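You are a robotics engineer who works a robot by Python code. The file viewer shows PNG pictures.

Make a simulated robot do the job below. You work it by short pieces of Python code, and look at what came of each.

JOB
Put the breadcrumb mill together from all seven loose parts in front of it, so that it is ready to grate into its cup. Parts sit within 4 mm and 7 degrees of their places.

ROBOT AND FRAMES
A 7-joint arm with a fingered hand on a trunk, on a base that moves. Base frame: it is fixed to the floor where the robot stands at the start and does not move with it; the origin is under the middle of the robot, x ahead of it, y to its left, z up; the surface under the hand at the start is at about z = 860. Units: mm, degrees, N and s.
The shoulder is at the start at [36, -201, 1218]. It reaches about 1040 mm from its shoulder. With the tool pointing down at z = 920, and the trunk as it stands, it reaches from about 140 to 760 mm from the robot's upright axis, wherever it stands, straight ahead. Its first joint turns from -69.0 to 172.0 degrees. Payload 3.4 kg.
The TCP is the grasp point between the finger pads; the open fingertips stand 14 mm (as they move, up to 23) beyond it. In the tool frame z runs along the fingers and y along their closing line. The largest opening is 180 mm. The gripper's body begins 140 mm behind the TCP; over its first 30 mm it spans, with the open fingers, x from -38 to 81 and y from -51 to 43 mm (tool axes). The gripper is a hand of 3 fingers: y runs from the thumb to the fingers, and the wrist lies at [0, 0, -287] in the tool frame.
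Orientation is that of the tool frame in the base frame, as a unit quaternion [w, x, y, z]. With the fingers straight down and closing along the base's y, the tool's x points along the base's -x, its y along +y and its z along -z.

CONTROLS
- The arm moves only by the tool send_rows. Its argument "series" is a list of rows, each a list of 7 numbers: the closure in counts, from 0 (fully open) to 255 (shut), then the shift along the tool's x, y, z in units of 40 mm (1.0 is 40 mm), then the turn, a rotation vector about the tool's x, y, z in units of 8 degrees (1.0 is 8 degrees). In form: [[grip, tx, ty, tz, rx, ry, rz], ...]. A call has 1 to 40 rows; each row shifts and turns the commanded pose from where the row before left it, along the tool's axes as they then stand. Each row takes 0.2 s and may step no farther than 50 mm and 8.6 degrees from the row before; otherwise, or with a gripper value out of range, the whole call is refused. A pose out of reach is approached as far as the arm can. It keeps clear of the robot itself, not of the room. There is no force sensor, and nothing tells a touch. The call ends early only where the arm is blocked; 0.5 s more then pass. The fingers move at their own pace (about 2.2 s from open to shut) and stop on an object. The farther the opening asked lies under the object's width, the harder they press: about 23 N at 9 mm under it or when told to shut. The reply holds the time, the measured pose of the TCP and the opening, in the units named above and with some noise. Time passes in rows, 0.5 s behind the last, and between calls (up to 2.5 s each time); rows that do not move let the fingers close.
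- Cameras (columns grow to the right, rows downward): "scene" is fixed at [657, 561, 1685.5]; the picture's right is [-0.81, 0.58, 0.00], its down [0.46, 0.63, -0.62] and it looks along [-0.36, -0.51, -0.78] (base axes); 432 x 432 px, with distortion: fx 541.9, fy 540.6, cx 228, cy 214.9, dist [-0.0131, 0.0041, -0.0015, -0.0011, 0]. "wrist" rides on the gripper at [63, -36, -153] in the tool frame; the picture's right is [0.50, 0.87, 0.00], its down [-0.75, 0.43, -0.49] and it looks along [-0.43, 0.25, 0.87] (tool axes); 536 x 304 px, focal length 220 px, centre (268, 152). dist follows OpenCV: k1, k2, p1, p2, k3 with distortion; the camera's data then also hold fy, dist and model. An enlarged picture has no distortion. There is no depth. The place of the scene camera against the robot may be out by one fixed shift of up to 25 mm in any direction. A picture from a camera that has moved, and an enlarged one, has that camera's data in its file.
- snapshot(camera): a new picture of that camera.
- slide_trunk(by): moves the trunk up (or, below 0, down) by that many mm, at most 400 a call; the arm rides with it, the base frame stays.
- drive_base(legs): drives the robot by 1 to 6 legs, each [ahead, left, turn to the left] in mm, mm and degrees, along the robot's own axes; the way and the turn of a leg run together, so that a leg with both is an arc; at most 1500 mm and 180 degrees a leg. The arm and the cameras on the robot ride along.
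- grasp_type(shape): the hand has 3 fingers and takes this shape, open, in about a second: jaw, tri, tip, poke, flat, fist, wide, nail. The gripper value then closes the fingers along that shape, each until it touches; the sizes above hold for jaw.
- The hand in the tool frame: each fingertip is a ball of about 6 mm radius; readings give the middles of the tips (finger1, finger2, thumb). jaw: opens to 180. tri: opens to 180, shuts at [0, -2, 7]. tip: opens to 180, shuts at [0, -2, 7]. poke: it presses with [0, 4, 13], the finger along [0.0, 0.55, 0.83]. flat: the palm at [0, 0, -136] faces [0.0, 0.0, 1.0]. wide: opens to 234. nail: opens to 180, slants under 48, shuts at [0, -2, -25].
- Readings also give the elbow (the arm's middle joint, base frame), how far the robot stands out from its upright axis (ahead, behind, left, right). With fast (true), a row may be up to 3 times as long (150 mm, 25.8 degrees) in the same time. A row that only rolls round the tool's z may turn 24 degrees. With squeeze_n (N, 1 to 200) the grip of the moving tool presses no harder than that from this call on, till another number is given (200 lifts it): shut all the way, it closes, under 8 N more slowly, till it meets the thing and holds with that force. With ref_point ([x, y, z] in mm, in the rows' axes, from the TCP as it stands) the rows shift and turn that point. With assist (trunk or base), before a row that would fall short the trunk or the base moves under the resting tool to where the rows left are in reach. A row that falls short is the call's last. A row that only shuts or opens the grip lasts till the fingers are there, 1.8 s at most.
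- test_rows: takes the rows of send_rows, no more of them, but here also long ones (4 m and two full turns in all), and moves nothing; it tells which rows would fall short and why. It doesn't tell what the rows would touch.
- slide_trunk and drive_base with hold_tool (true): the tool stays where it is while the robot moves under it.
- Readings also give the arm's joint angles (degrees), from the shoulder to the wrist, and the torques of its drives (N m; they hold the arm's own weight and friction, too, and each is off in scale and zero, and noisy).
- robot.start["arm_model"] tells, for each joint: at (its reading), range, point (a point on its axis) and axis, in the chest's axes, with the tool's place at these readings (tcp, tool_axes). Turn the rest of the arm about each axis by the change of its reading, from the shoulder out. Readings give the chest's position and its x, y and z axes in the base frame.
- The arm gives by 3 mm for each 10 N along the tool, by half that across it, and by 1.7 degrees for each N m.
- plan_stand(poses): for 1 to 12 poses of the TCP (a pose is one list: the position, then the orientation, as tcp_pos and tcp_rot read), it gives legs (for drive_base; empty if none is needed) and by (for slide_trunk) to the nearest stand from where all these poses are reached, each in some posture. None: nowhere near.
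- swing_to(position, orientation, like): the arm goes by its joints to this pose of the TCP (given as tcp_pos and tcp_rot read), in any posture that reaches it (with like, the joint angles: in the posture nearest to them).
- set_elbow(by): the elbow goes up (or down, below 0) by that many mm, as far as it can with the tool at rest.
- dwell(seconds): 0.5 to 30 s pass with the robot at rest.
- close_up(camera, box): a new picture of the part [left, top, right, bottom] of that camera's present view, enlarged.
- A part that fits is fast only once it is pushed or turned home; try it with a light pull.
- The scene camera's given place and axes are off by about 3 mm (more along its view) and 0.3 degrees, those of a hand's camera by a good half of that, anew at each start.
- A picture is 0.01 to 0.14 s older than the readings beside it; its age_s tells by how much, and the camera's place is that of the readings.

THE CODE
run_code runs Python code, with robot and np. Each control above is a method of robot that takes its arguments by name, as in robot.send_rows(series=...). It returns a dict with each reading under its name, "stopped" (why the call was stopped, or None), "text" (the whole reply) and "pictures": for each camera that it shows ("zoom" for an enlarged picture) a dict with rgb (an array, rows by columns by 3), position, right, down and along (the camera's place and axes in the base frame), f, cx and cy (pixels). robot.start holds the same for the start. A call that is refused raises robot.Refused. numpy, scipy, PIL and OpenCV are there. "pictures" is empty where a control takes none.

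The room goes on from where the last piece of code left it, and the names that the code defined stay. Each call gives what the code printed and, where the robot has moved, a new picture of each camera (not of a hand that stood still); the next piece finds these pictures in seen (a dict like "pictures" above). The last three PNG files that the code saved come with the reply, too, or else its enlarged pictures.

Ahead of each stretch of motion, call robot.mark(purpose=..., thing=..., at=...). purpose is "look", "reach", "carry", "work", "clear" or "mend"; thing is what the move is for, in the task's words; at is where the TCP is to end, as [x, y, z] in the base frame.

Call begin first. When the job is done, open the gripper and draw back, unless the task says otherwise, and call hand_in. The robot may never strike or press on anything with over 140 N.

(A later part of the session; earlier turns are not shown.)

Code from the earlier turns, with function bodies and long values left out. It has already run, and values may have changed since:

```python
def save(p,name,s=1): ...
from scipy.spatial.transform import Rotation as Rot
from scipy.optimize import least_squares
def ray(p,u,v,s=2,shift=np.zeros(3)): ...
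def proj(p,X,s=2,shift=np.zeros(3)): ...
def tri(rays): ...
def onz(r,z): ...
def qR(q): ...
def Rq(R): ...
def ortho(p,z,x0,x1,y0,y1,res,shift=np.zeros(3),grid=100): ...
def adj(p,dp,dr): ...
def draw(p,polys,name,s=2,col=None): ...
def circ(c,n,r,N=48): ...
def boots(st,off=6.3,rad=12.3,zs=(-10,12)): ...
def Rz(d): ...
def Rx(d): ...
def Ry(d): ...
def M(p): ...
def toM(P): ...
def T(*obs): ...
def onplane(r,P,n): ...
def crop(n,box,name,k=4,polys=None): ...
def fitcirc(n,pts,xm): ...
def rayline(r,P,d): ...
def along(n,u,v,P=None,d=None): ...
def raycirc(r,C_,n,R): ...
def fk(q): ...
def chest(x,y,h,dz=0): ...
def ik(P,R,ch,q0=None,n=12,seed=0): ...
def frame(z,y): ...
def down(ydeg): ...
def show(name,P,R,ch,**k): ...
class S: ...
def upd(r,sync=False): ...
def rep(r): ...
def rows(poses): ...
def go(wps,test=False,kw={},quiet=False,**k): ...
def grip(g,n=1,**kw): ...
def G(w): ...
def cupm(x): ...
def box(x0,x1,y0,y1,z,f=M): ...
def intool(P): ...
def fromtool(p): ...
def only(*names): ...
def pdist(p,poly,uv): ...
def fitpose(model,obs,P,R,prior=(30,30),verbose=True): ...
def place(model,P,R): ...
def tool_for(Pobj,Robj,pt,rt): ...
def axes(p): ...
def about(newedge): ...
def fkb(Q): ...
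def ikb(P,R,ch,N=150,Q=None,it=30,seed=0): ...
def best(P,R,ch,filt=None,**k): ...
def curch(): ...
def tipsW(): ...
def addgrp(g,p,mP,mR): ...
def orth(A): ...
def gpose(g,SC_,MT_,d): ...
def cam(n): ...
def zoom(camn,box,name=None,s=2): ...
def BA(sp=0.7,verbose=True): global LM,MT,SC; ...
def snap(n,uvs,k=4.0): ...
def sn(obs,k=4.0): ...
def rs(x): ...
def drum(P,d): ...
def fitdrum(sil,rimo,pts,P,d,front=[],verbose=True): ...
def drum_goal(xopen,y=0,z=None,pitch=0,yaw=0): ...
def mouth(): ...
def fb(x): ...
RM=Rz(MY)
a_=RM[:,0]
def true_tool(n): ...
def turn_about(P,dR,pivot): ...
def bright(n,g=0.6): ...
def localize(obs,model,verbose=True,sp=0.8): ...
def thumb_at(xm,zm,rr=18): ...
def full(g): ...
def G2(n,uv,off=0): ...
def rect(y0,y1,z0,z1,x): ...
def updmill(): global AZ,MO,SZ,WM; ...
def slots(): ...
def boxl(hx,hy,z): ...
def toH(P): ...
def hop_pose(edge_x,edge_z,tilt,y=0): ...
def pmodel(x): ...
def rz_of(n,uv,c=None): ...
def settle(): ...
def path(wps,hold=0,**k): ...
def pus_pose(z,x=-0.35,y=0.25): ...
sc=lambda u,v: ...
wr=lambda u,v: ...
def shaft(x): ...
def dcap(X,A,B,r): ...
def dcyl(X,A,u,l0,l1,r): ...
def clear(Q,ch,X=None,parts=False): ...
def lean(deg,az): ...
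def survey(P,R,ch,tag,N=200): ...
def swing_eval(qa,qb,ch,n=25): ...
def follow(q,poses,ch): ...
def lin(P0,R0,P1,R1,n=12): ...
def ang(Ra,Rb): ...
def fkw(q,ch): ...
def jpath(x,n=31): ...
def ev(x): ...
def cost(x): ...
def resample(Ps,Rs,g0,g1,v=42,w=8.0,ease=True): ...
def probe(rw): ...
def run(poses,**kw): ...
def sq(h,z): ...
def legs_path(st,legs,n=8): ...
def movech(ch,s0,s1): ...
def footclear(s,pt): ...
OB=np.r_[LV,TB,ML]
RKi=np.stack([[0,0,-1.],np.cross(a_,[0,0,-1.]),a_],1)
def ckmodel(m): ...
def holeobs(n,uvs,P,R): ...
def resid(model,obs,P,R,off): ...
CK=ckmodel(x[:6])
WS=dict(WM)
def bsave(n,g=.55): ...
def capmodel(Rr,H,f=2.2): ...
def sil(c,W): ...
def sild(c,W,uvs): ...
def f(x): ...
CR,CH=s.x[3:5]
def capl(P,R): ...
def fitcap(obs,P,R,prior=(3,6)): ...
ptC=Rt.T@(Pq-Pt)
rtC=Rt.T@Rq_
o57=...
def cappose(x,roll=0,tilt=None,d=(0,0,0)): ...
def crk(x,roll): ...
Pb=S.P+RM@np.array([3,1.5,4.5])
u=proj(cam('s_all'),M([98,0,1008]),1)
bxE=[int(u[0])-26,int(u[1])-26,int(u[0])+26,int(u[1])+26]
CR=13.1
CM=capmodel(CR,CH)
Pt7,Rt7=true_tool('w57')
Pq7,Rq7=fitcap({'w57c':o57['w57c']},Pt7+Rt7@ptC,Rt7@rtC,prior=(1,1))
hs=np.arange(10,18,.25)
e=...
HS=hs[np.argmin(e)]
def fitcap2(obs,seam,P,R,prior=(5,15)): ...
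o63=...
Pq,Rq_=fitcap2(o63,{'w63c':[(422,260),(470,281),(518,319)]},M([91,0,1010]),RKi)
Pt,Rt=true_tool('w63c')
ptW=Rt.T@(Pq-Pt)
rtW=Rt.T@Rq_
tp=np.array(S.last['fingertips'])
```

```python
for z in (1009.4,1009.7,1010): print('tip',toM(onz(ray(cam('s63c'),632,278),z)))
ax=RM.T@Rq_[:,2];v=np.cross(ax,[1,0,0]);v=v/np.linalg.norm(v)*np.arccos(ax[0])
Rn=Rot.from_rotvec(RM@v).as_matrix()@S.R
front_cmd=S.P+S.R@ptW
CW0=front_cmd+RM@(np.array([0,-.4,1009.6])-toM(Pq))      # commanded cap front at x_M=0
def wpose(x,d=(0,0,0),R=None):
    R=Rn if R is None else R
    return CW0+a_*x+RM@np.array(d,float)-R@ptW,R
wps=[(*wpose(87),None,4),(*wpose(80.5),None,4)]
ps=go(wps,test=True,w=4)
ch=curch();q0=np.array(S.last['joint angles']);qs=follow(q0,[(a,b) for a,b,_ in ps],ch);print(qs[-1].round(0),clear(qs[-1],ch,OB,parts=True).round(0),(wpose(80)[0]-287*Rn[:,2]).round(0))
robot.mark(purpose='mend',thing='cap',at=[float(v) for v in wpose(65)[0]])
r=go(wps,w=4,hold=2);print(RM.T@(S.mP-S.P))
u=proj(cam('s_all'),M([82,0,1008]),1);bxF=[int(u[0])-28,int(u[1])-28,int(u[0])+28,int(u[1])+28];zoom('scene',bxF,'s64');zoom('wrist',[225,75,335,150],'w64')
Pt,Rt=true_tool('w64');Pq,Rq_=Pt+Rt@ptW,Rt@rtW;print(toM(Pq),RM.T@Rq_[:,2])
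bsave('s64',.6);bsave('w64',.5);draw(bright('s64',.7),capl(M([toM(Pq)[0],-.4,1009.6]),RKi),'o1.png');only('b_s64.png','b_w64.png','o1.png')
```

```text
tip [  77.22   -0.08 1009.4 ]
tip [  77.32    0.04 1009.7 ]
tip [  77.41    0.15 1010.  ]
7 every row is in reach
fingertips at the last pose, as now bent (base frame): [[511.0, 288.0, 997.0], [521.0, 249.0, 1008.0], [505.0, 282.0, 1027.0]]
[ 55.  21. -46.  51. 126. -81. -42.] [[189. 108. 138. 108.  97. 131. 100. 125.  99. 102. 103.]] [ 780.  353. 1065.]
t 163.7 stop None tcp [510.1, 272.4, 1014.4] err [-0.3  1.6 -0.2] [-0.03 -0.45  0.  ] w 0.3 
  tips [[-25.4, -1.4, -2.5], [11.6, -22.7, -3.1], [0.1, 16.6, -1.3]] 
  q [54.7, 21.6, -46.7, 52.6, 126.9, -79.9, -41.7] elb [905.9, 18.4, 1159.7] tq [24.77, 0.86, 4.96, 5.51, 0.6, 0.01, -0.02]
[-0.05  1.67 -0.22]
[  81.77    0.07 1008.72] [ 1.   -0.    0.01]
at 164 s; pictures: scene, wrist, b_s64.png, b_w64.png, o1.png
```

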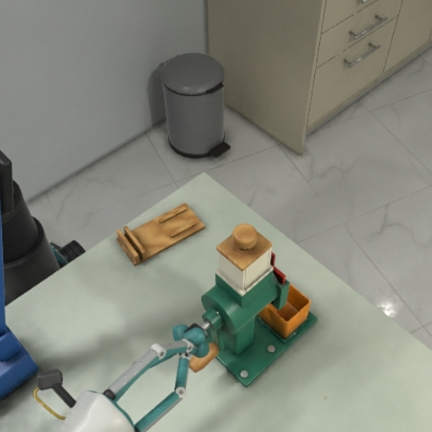

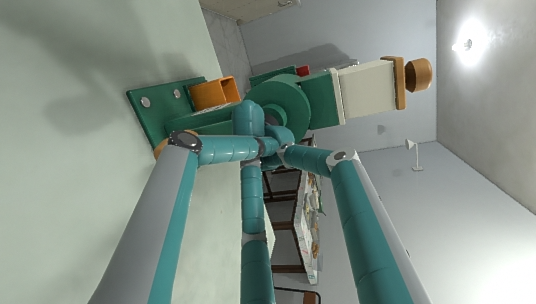

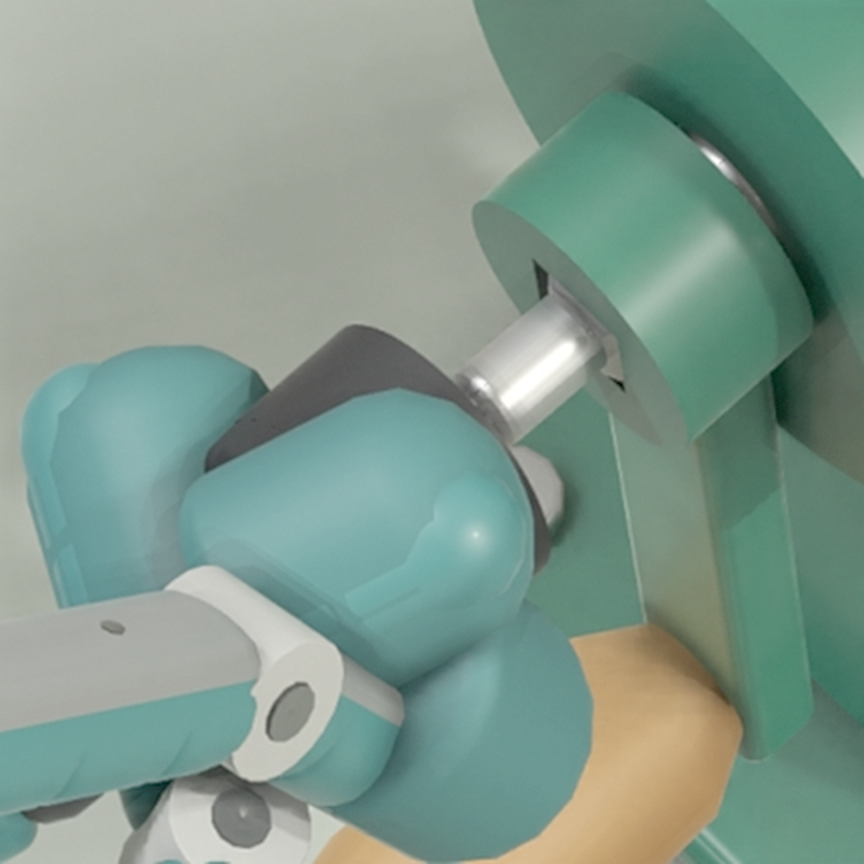

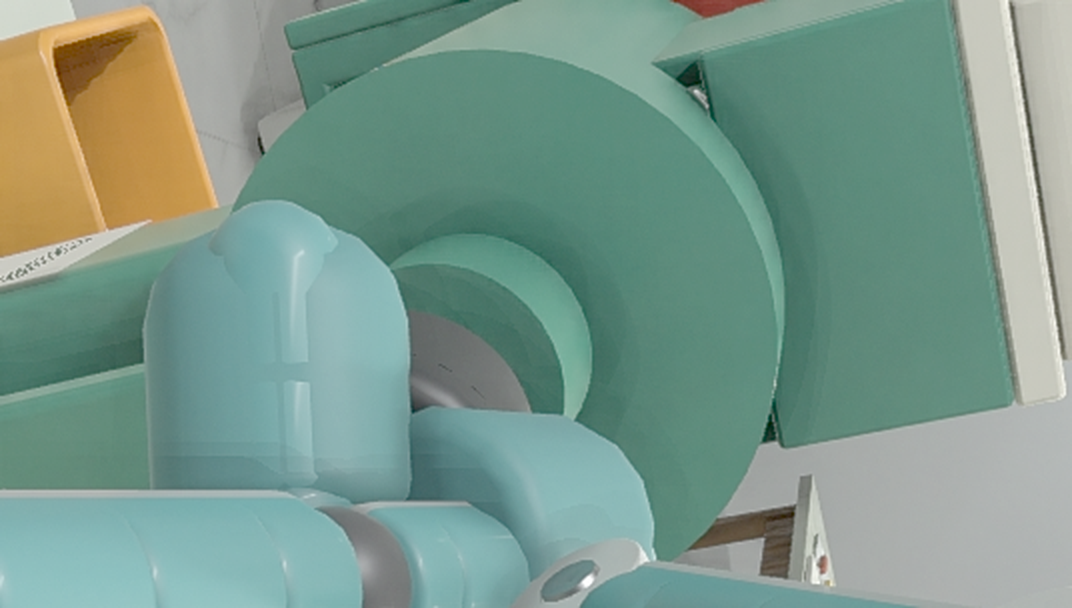

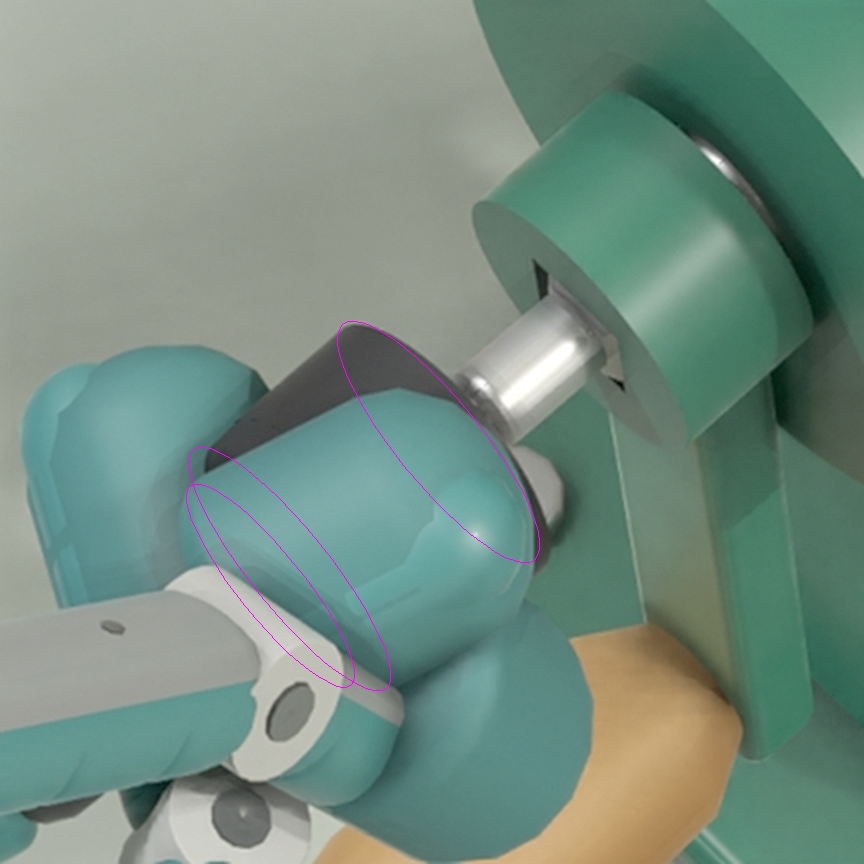

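```python
localize([('w64','face',[(233,207),(320,100),(470,50),(620,85),(730,190),(777,370),(745,480),(680,555)]),('w64','so3',[(1013,404)])],WS,sp=1.0)
o64={'s64':[(357,324),(340,330),(280,382),(215,440),(206,462),(400,343),(440,375),(520,470),(545,520),(550,550),(537,572)],'w64':[(410,308),(450,320),(495,352),(528,405)]}
Pt,Rt=true_tool('w64');Pq,Rq_=fitcap2(o64,{'w64':[(443,365),(480,396)]},Pt+Rt@ptW,Rt@rtW,prior=(1.5,3))
print(toM(Pq),RM.T@Rq_[:,2],Rt.T@(Pq-Pt),ptW)
Ph=M([64.7,0,1009.2]);Ph,Rh=fitpose(CK,[('w64','top',[(392,270),(440,264),(510,290),(555,360),(563,410)]),('w64','bot',[(470,233),(550,268),(591,350)]),('s64','top',[(472,215),(490,200),(560,240),(688,445),(692,420),(510,300)]),('s64','bot',[(615,91),(700,140),(813,315)])]+holeobs('s64',[(532,258),(627,394)],Ph,RKi),Ph,RKi,prior=(2,5));print('hub',toM(Ph),(RM.T@Rh).round(2))
```

```text
loc [-0.22 -0.31  0.4  -0.01  0.01  0.  ] [ 0.   0.  -0.   0.  -0.2  0.   0.2 -0.   0.   0.2]
dx [-0.11  0.14 -0.06 -2.01 -0.96] [-0.   0.1  0.1  0.1 -0.9 -0.2 -0.2 -0.   0.1  0.3  0.6  0.3  0.  -0.1 -0.1  0.5  0.4] sd [0.21 0.14 0.25 0.72 1.27]
[  81.41   -0.39 1008.91] [1.   0.03 0.02] [-2.36 -2.16 13.85] [-2.33 -1.9  13.7 ]
dx [ 0.22 -0.41 -0.62  0.6   2.29  0.52] res [ 0.   0.   0.1 -0.4 -0.  -0.1 -0.   0.3  0.   0.   0.1  0.   0.2 -0.1 -0.1  0.2 -0.2  0.2 -0.1  0.1 -0.1] sd [0.14 0.14 0.2  3.04 0.85 0.76]
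hub [  64.86   -0.44 1008.58] [[-0.04 -0.01  1.  ]
 [ 0.02  1.    0.01]
 [-1.    0.02 -0.04]]
at 164 s; pictures: none, as the robot has not moved
```

```python
r=go([(*wpose(71,(0,-.2,.2)),None,3)],hold=1);e=RM.T@(S.mP-S.P);print(e)
if e[0]<2.0:
    r=go([(*wpose(64.6,(0,-.2,.2)),None,2.5)],hold=1);print(RM.T@(S.mP-S.P))
zoom('scene',bxF,'s65');zoom('wrist',[225,75,335,150],'w65')
Pt,Rt=true_tool('w65');Pq,Rq_=Pt+Rt@ptW,Rt@rtW;print(toM(Pq),RM.T@Rq_[:,2])
bsave('s65',.6);bsave('w65',.5);only('b_s65.png','b_w65.png')
```

```text
t 165.1 stop None tcp [500.6, 270.2, 1015.2] err [-0.4  1.   0.4] [-0.04 -0.52  0.15] w 0.3 
  tips [[-24.9, -0.7, -2.3], [11.6, -22.7, -3.1], [0.1, 16.6, -1.3]] 
  q [54.7, 21.0, -46.7, 53.0, 126.5, -79.1, -41.2] elb [902.7, 17.2, 1158.0] tq [24.51, 1.02, 4.78, 5.52, 0.7, 0.13, 0.04]
[-0.27  1.08  0.38]
t 166.1 stop None tcp [493.8, 269.9, 1015.6] err [-0.9  1.7  0.8] [-0.03 -0.45  0.  ] w 0.3 
  tips [[-24.9, -0.7, -2.3], [11.6, -22.7, -3.1], [0.1, 16.6, -1.3]] 
  q [54.4, 20.7, -46.8, 53.7, 126.2, -78.4, -40.8] elb [897.0, 14.3, 1157.6] tq [24.38, 0.98, 4.93, 6.34, 0.81, -0.36, 0.11]
[-0.64  1.77  0.78]
[  65.39   -0.91 1009.88] [ 1.   -0.    0.01]
at 166 s; pictures: scene, wrist, z_w65.png, b_s65.png, b_w65.png
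```

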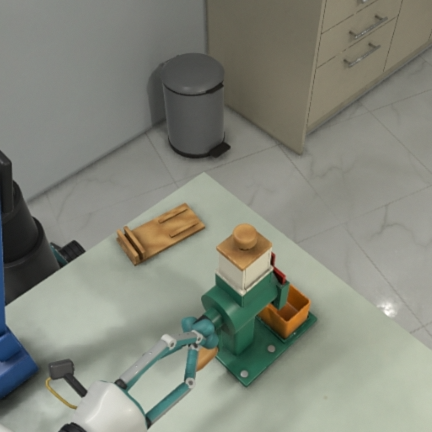

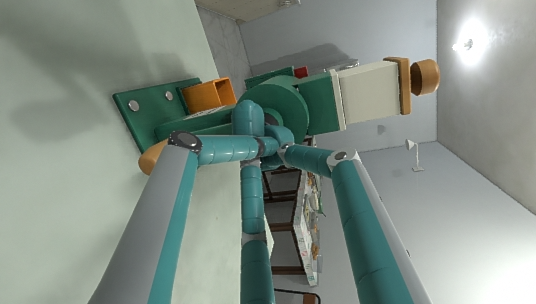

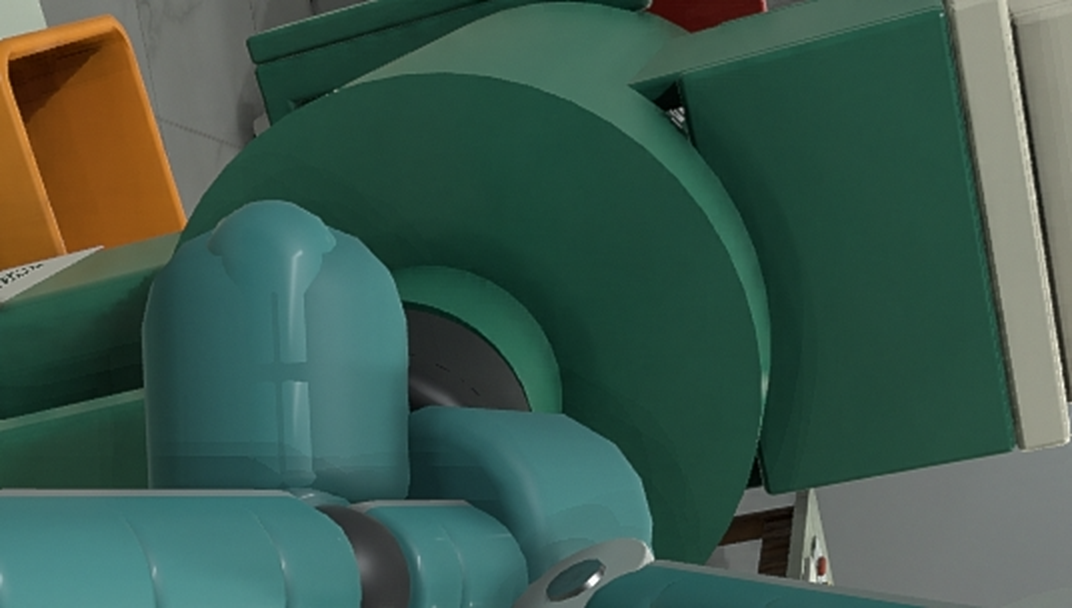

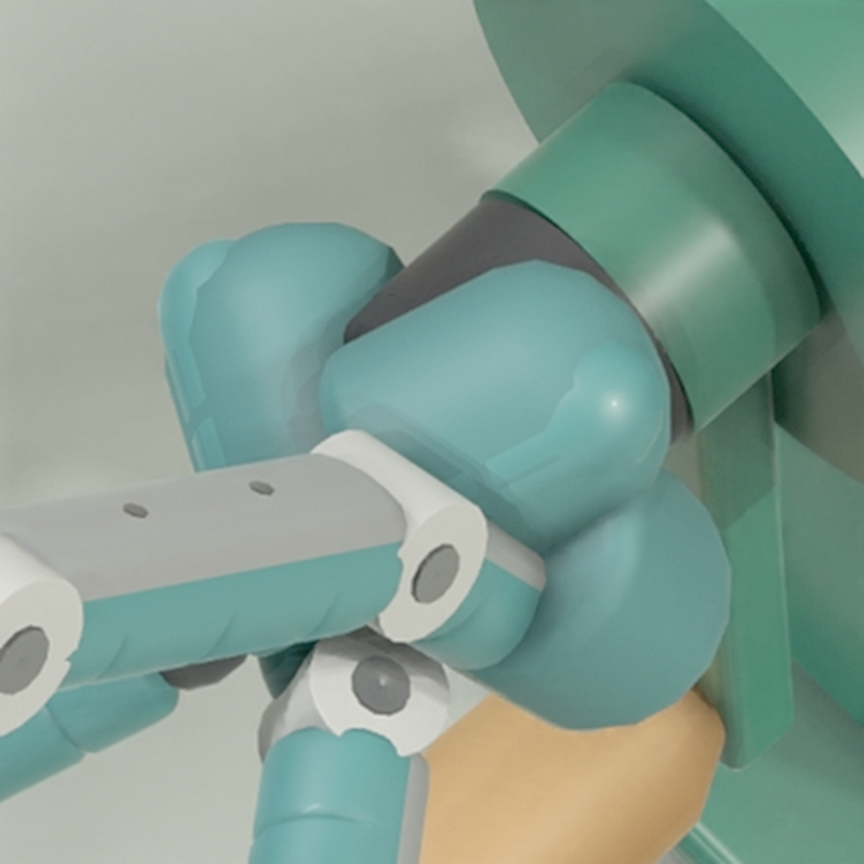

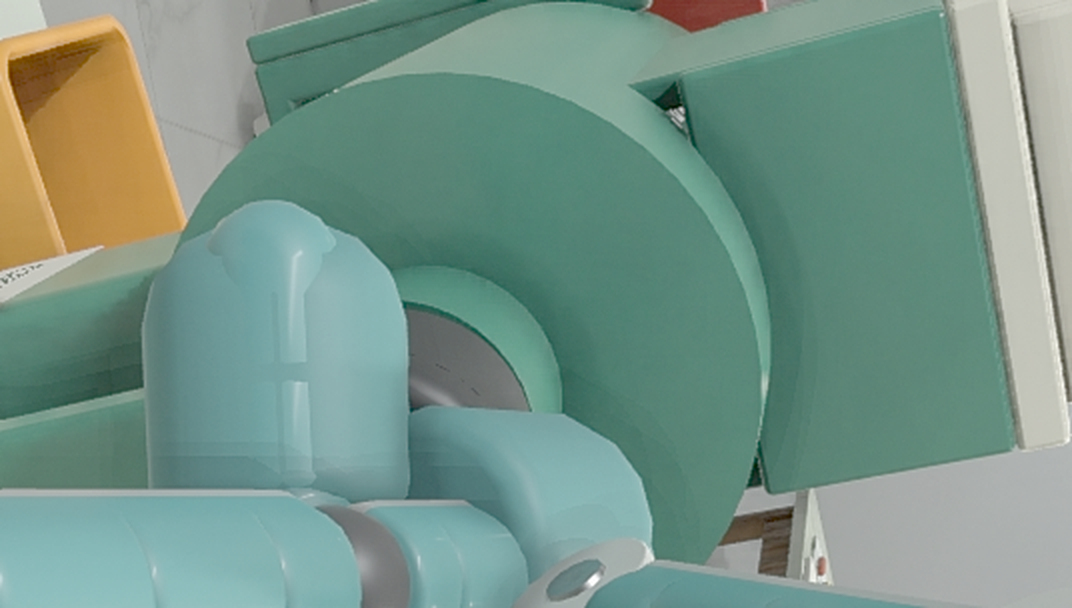

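```python
r=grip(255,n=2,squeeze_n=8);print(RM.T@(S.mP-S.P))
zoom('scene',bxF,'s66');zoom('wrist',[200,70,340,180],'w66');bsave('s66',.6);bsave('w66',.5);only('b_s66.png','b_w66.png')
```

```text
t 166.6 stop None tcp [493.5, 269.9, 1015.8] err [-1.2  1.7  1. ] [-0.07 -0.32 -0.13] w 0.3 
  tips [[-24.9, -0.7, -2.3], [11.6, -22.7, -3.1], [0.1, 16.6, -1.3]] 
  q [54.4, 20.7, -46.8, 53.8, 126.3, -78.2, -40.8] elb [899.9, 15.9, 1157.8] tq [23.73, 1.21, 4.91, 6.04, 0.71, -0.46, 0.05]
[-0.94  1.81  0.98]
at 167 s; pictures: scene, wrist, z_w66.png, b_s66.png, b_w66.png
```

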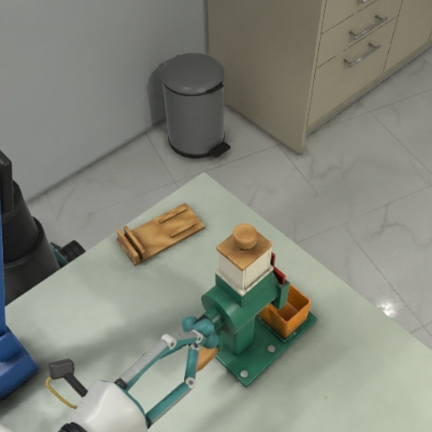

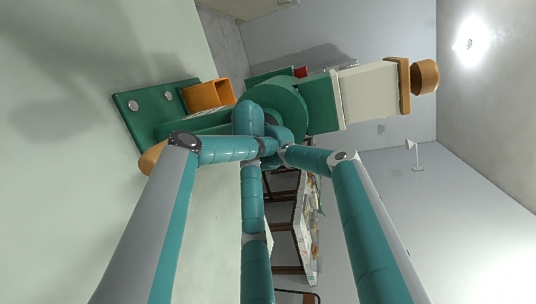

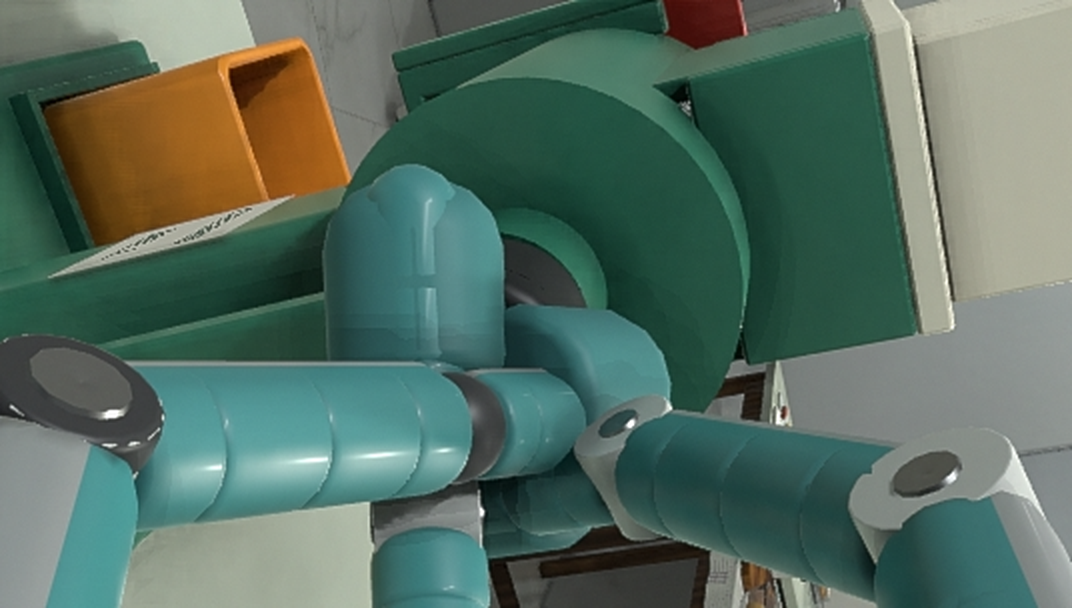

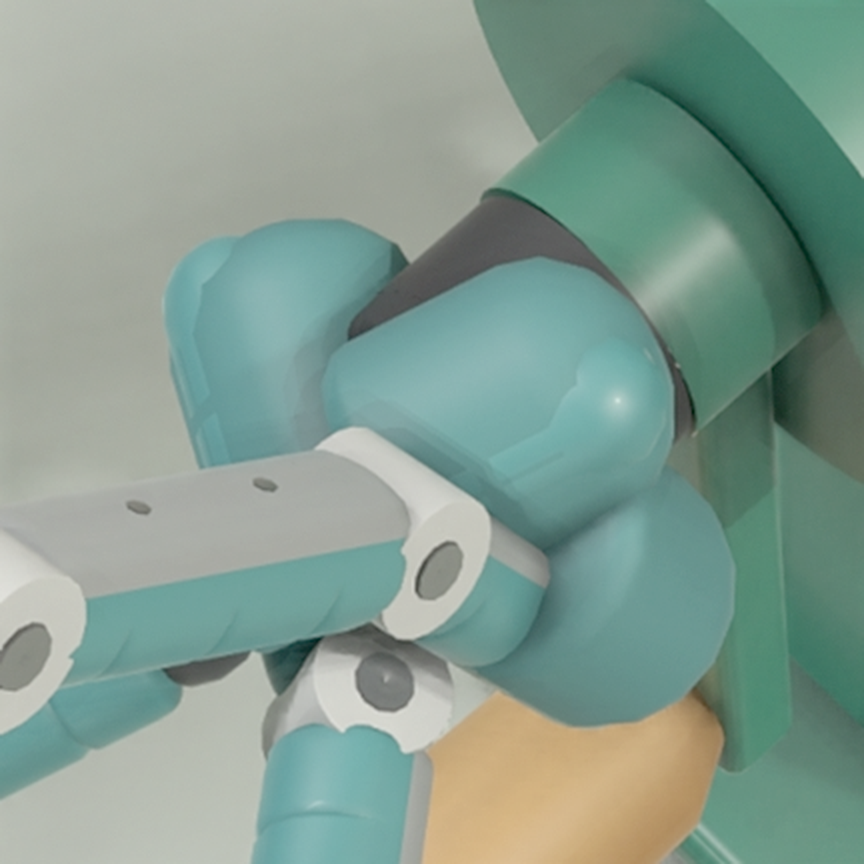

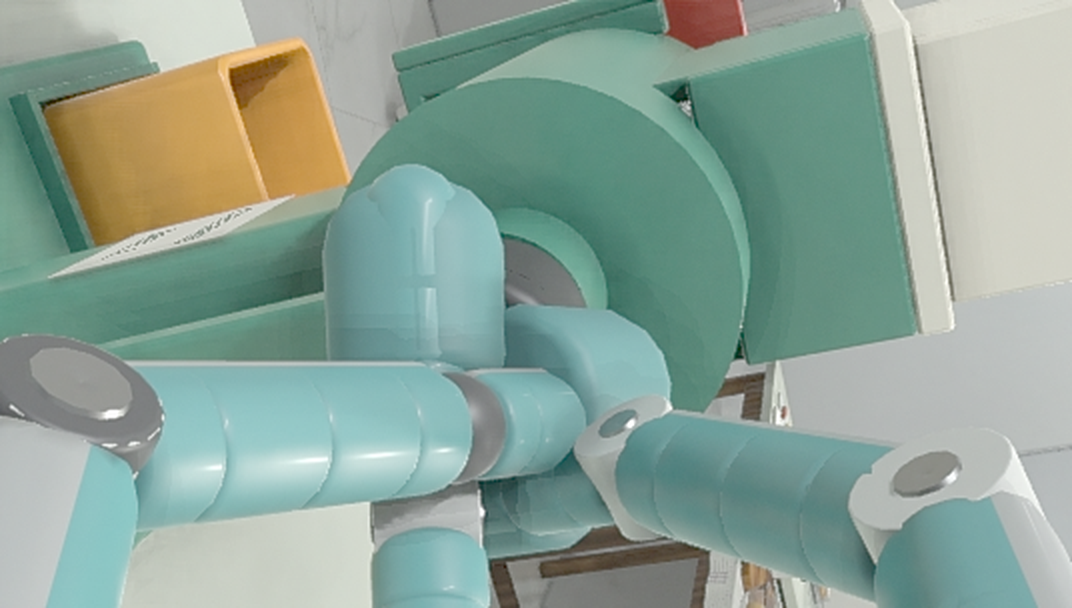

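```python
r=grip(G(8),n=2);print(RM.T@(S.mP-S.P))
zoom('scene',bxF,'s67');zoom('wrist',[200,70,340,180],'w67');bsave('s67',.6);bsave('w67',.5);only('b_s67.png','b_w67.png')
```

```text
t 172.0 stop None tcp [494.3, 270.3, 1018.8] err [-0.4  2.1  4. ] [ 0.04 -0.3   0.52] w 0.3 
  tips [[-14.8, 4.9, 0.1], [5.1, -19.8, -4.5], [-0.1, 9.2, 1.0]] 
  q [55.1, 20.3, -46.7, 52.5, 126.2, -79.3, -41.1] elb [898.3, 21.9, 1164.2] tq [18.96, -0.93, 0.74, 4.95, -0.69, -1.12, -0.01]
[-0.09  2.09  3.98]
at 172 s; pictures: scene, wrist, z_w67.png, b_s67.png, b_w67.png
```

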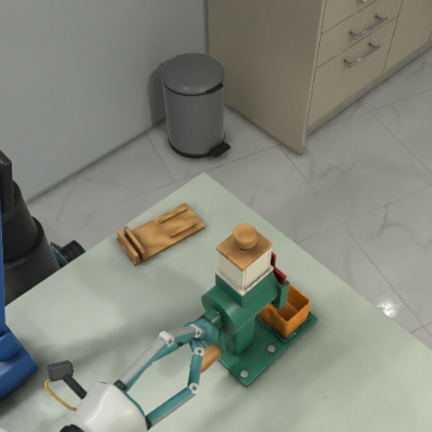

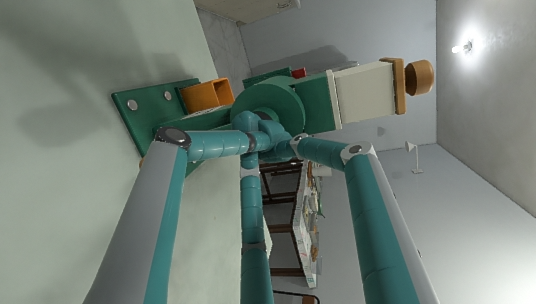

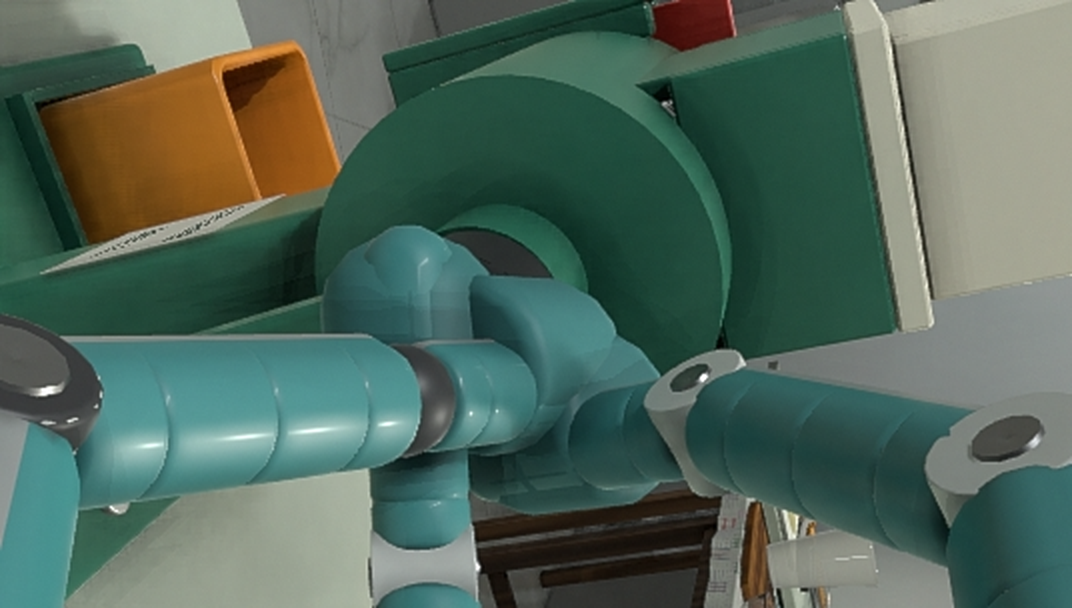

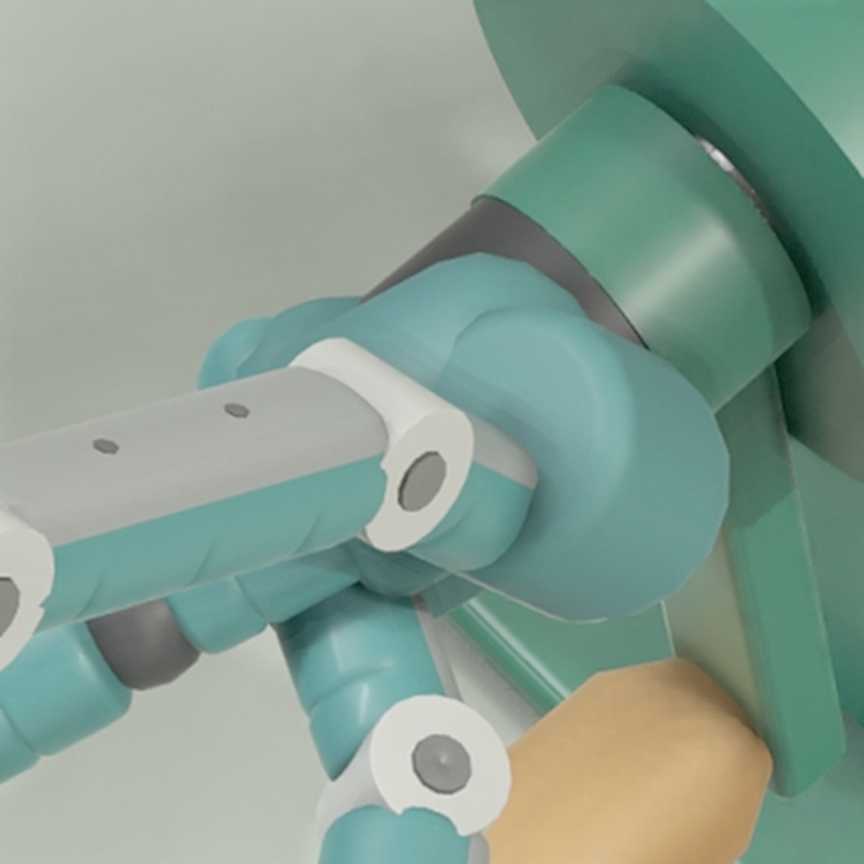

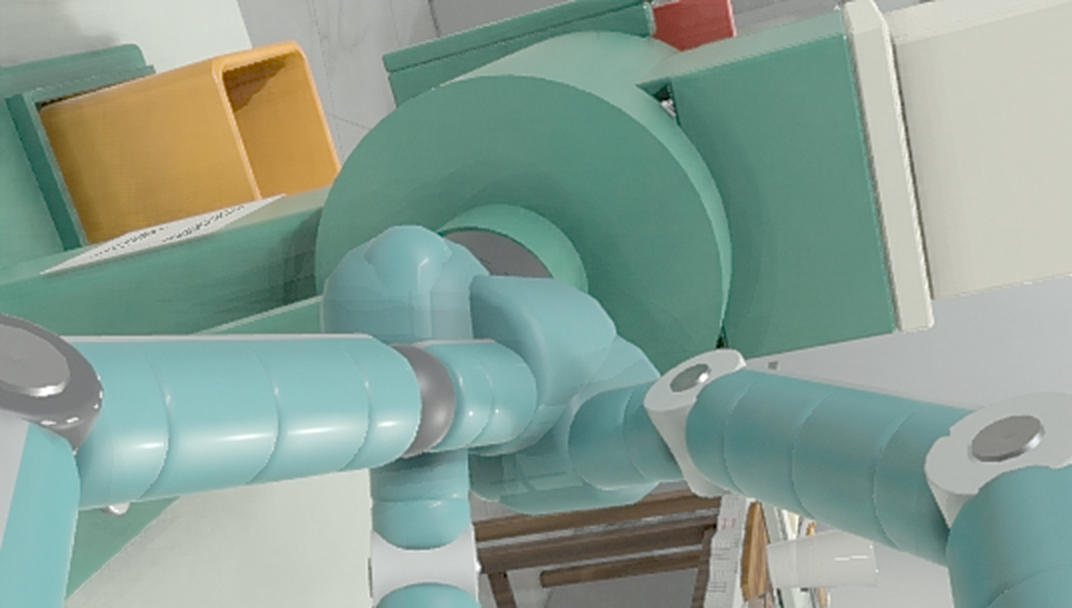

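```python
def tipsM(n):
    Pt,Rt=true_tool(n);tp=np.array(S.last['fingertips']);A=RM.T@Rt
    print('tcp',(toM(Pt)-[0,-.3,1009.5]).round(1),'x',A[:,0].round(2),'y',A[:,1].round(2),'z',A[:,2].round(2))
    for nm,t,a in zip(('f1','f2','th'),tp,(30,150,270)):
        p=toM(Pt+Rt@t)-[0,-.3,1009.5];d=A@np.array([np.cos(np.radians(a)),np.sin(np.radians(a)),0])
        print(nm,p.round(1),'r',np.hypot(p[1],p[2]).round(1),'ang',np.degrees(np.arctan2(p[2],p[1])).round(0),'opens along',d.round(2),'side offset',(p[1]*d[2]-p[2]*d[1]).round(1))
    print('cap end in tool',(Rt.T@(M([84.5,-.3,1009.5])-Pt)).round(1))
tipsM('w67')
```

```text
tcp [79.8  3.2  9.3] x [-0.02 -0.7   0.72] y [-0.24  0.7   0.67] z [-0.97 -0.15 -0.18]
f1 [78.9 16.9  2. ] r 17.0 ang 7.0 opens along [-0.14 -0.25  0.96] side offset 16.7
f2 [ 88.7 -13.6   0.5] r 13.6 ang 178.0 opens along [-0.1   0.95 -0.29] side offset 3.4
th [76.6  9.6 15.2] r 18.0 ang 58.0 opens along [ 0.24 -0.7  -0.67] side offset 4.3
cap end in tool [-4.6 -9.6 -2.4]
at 172 s; pictures: none, as the robot has not moved
```

```python
dx=S.R[:,0]
robot.mark(purpose='mend',thing='cap',at=[float(v) for v in S.P+dx*14+[0,0,2]])
r=go([(S.P+dx*14+[0,0,2],None,G(16),3),(S.P+dx*14.01+[0,0,2],None,G(56),3)],hold=3);print(RM.T@(S.mP-S.P))
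zoom('scene',bxF,'s68');zoom('wrist',[200,70,340,180],'w68');bsave('s68',.6);bsave('w68',.5);only('b_s68.png','b_w68.png');tipsM('w68')
```

```text
t 175.4 stop None tcp [494.1, 258.8, 1027.0] err [-1.7  0.2  0.1] [-0.01 -0.18  0.2 ] w 56.7 
  tips [[28.9, 18.5, 5.9], [-30.2, 17.6, 7.7], [0.4, -35.3, 6.9]] 
  q [54.0, 23.2, -48.3, 58.9, 128.1, -76.3, -38.8] elb [918.1, 15.5, 1155.6] tq [24.65, 1.04, 5.66, 5.23, 0.69, 0.1, 0.01]
[-1.62  0.48  0.11]
tcp [77.  -8.8 17.7] x [-0.02 -0.69  0.72] y [-0.23  0.7   0.67] z [-0.97 -0.15 -0.18]
f1 [ 66.3 -16.7  49.8] r 52.6 ang 109.0 opens along [-0.14 -0.25  0.96] side offset -3.6
f2 [66.1 23.4  6.4] r 24.3 ang 15.0 opens along [-0.09  0.95 -0.29] side offset -12.8
th [ 78.4 -34.9  -7. ] r 35.6 ang -169.0 opens along [ 0.23 -0.7  -0.67] side offset 18.5
cap end in tool [-19.   -7.4  -5.5]
at 175 s; pictures: scene, wrist, z_w68.png, b_s68.png, b_w68.png
```

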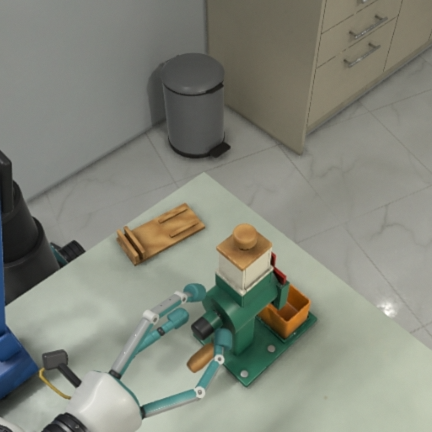

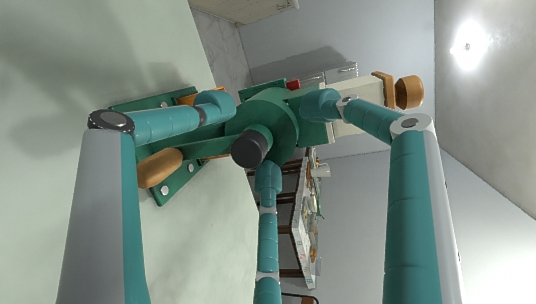

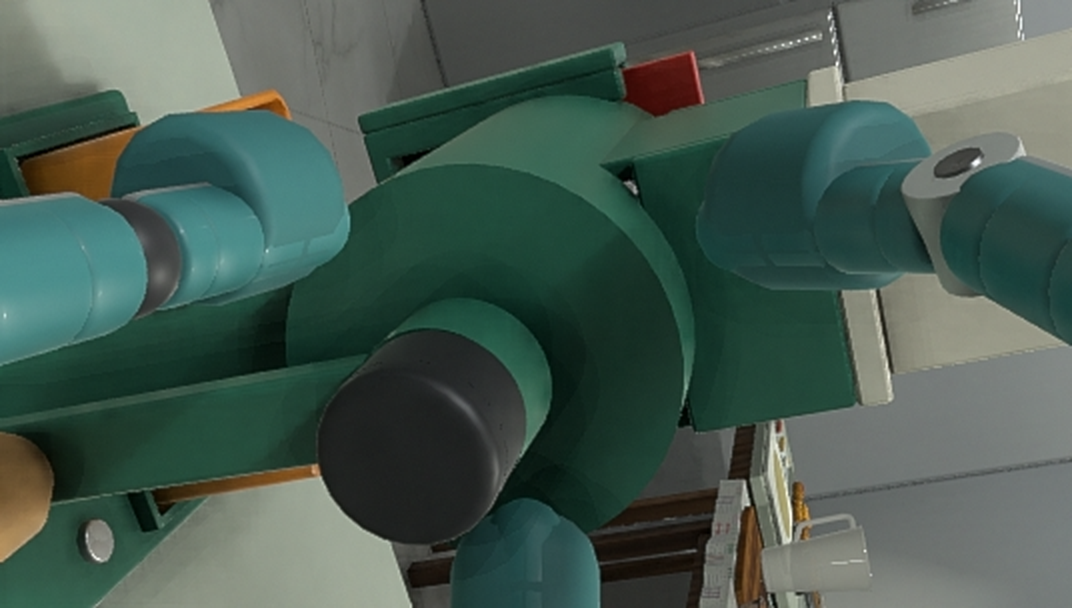

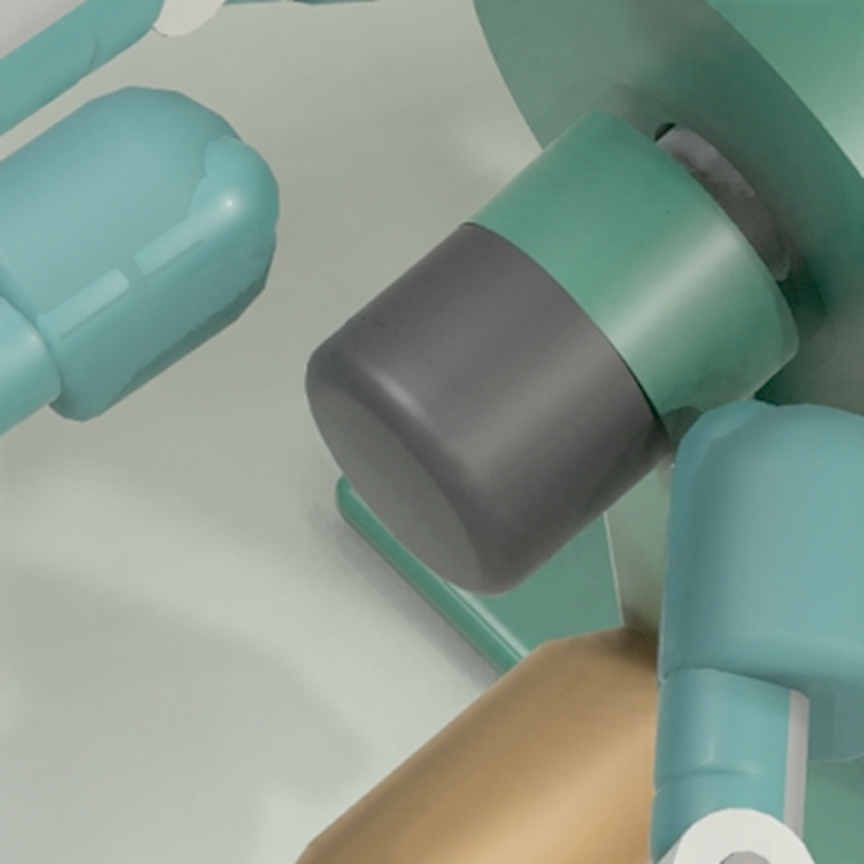

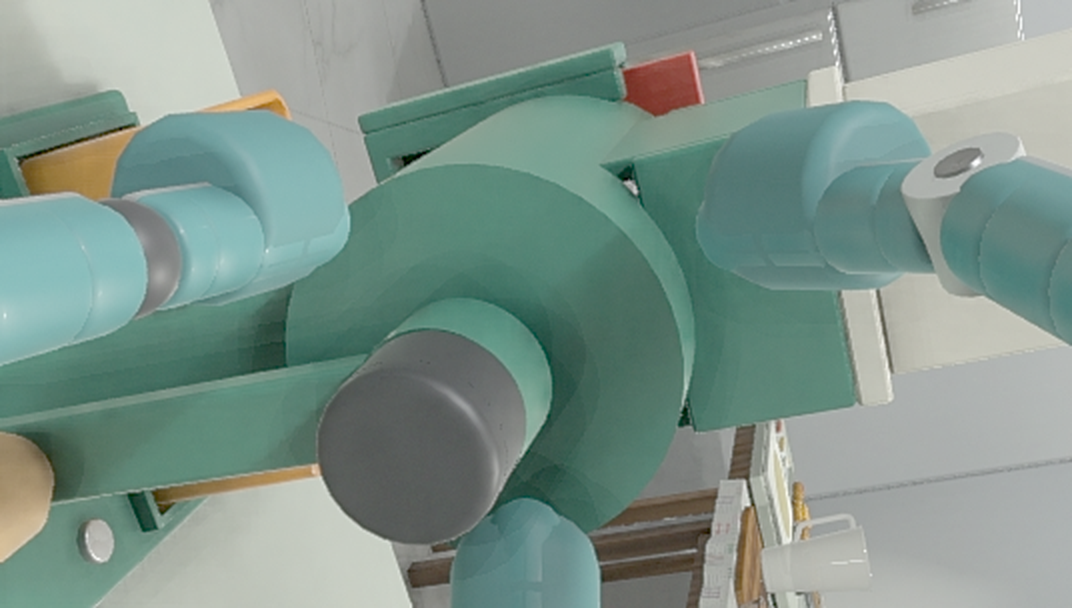

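```python
localize([('w68','face',[(287,330),(360,200),(470,164),(580,195),(660,280),(683,370),(660,470),(600,528)]),('w68','so3',[(858,405)])],WS,sp=1.0)
o68={'s68':[(466,223),(400,280),(340,333),(306,380),(320,435),(370,505),(440,575),(490,597),(520,583),(600,515),(665,455)],'w68':[(317,440),(335,390),(385,343),(430,329),(490,350),(522,400),(522,450),(495,505),(420,543),(350,510)]}
Pq,Rq_=fitcap(o68,M([67.5,0,1009.5]),RKi,prior=(5,10));print('cap',toM(Pq),RM.T@Rq_[:,2],np.degrees(np.arccos(Rq_[:,2]@a_)))
zoom('wrist',[120,130,300,240],'w68k');zoom('scene',[165,295,255,385],'s68k')
Ph=M([67.3,0,1009]);obh=[('w68','bot',[(400,322),(460,298),(520,320),(552,385)]),('w68','top',[(440,329),(500,355),(526,410)]),('s68','bot',[(595,111),(660,145),(750,240),(798,345)]),('s68','top',[(470,222),(540,265),(620,355),(660,415)])]
Ph,Rh=fitpose(CK,obh,Ph,RKi,prior=(3,4));print('hub',toM(Ph),(RM.T@Rh).round(2))
draw(bright('s68k',.7),capl(Pq,Rq_)+place(CK,Ph,Rh),'o1.png');draw(bright('w68k',.6),capl(Pq,Rq_)+place(CK,Ph,Rh),'o2.png');only('o1.png','o2.png')
```

```text
loc [-0.05  0.03 -0.13 -0.01 -0.   -0.  ] [ 0.1 -0.3  0.1  0.1 -0.1 -0.4  0.1  0.  -0.1  0.2]
dx [-0.08 -0.28 -0.38 -1.25 -0.03] [ 0.   0.  -0.   0.   0.1 -0.1  0.2  0.4  0.2  0.5  0.5  0.1  0.8  0.3  0.2  0.2 -0.   0.5  0.7 -0.2 -0.8] sd [0.13 0.08 0.11 0.77 0.9 ]
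cap [  67.39   -0.48 1009.12] [1.   0.02 0.  ] 1.2521515010102127
dx [ 0.24 -0.06 -0.18 -0.26  2.45  0.79] res [ 0.4 -0.1  0.1  0.1 -0.   0.5 -0.1 -0.1  0.1  0.2  0.2 -0.1 -0.1 -0.2 -0. ] sd [0.27 0.2  0.28 3.92 1.26 0.87]
hub [  67.53   -0.09 1008.82] [[-0.04 -0.01  1.  ]
 [ 0.    1.    0.01]
 [-1.    0.   -0.04]]
at 175 s; pictures: z_s68k.png, o1.png, o2.png
```

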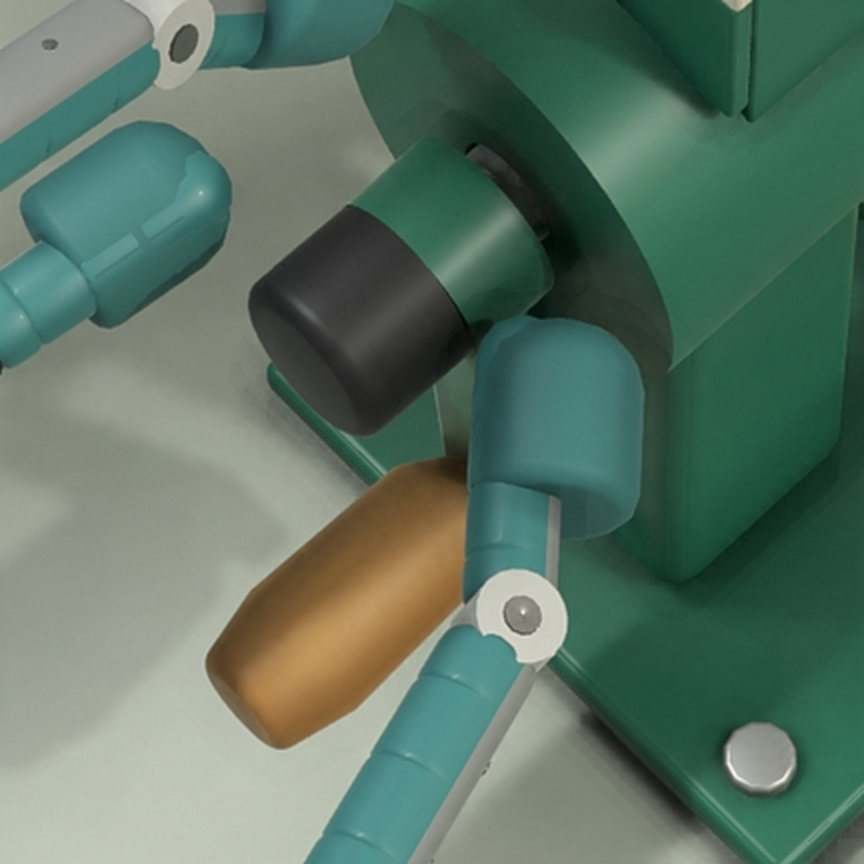

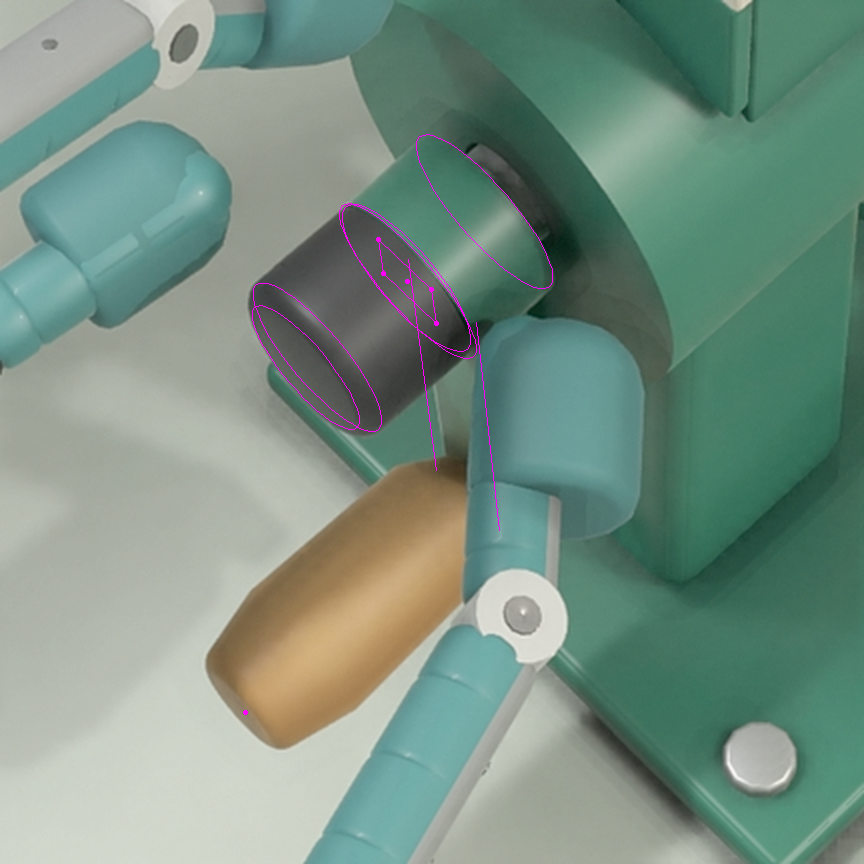

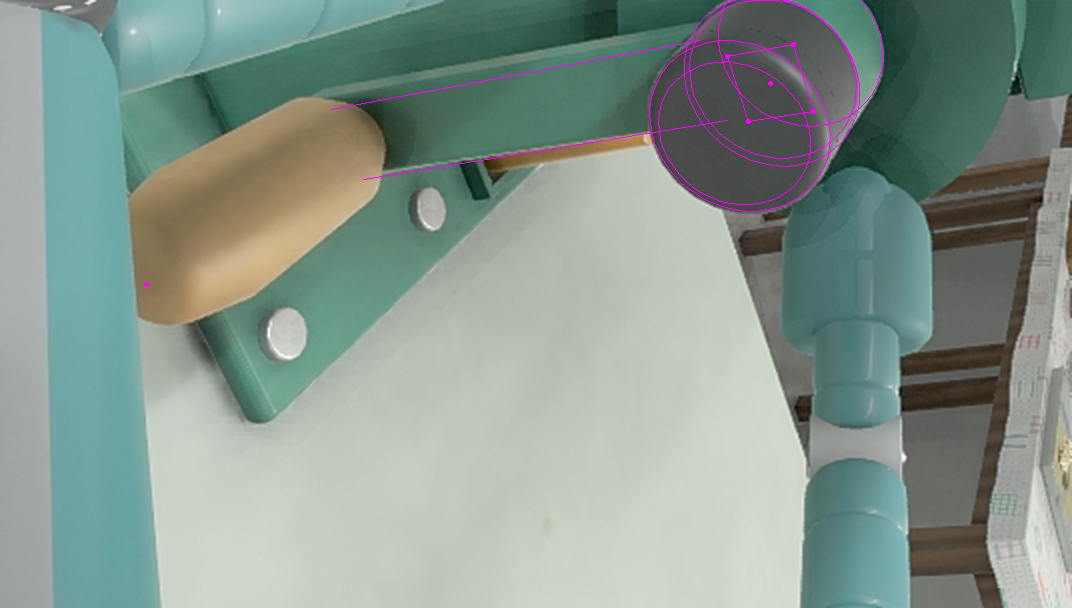

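```python
P1=S.P+a_*45;P2=S.P+RM@np.array([115,-25,80])
wps=[(P1,None,G(60),18),(P2,None,G(110),35)]
ps=go(wps,test=True,blend=1.0)
ch=curch();q0=np.array(S.last['joint angles']);qs=follow(q0,[(a,b) for a,b,_ in ps],ch);print([int(clear(q,ch,OB)[0]) for q in qs],(P2-287*S.R[:,2]).round(0))
robot.mark(purpose='clear',thing='cap',at=[float(v) for v in P2])
r=go(wps,blend=1.0,hold=2)
zoom('scene',[165,212,330,392],'s69');zoom('wrist',[100,20,400,190],'w69');zoom('scene',[0,0,432,432],'s69all');only('z_s69.png','z_w69.png','z_s69all.png')
```

```text
8 every row is in reach
fingertips at the last pose, as now bent (base frame): [[603.0, 241.0, 1139.0], [597.0, 281.0, 1097.0], [618.0, 225.0, 1083.0]]
[87, 97, 109, 115, 126, 127, 125, 124] [ 884.  333. 1157.]
t 177.6 stop None tcp [613.6, 252.7, 1106.7] err [ 0.4  2.2 -0.2] [-0.09 -0.16  0.12] w 109.2 
  tips [[52.9, 29.9, 6.8], [-53.6, 29.4, 8.6], [0.6, -60.6, 6.5]] 
  q [53.6, 38.2, -43.6, 71.7, 134.0, -81.5, -31.8] elb [1012.6, -8.5, 1185.5] tq [23.43, 4.04, 7.43, 4.71, 0.67, 0.17, 0.05]
at 178 s; pictures: scene, wrist, z_s69.png, z_w69.png, z_s69all.png
```

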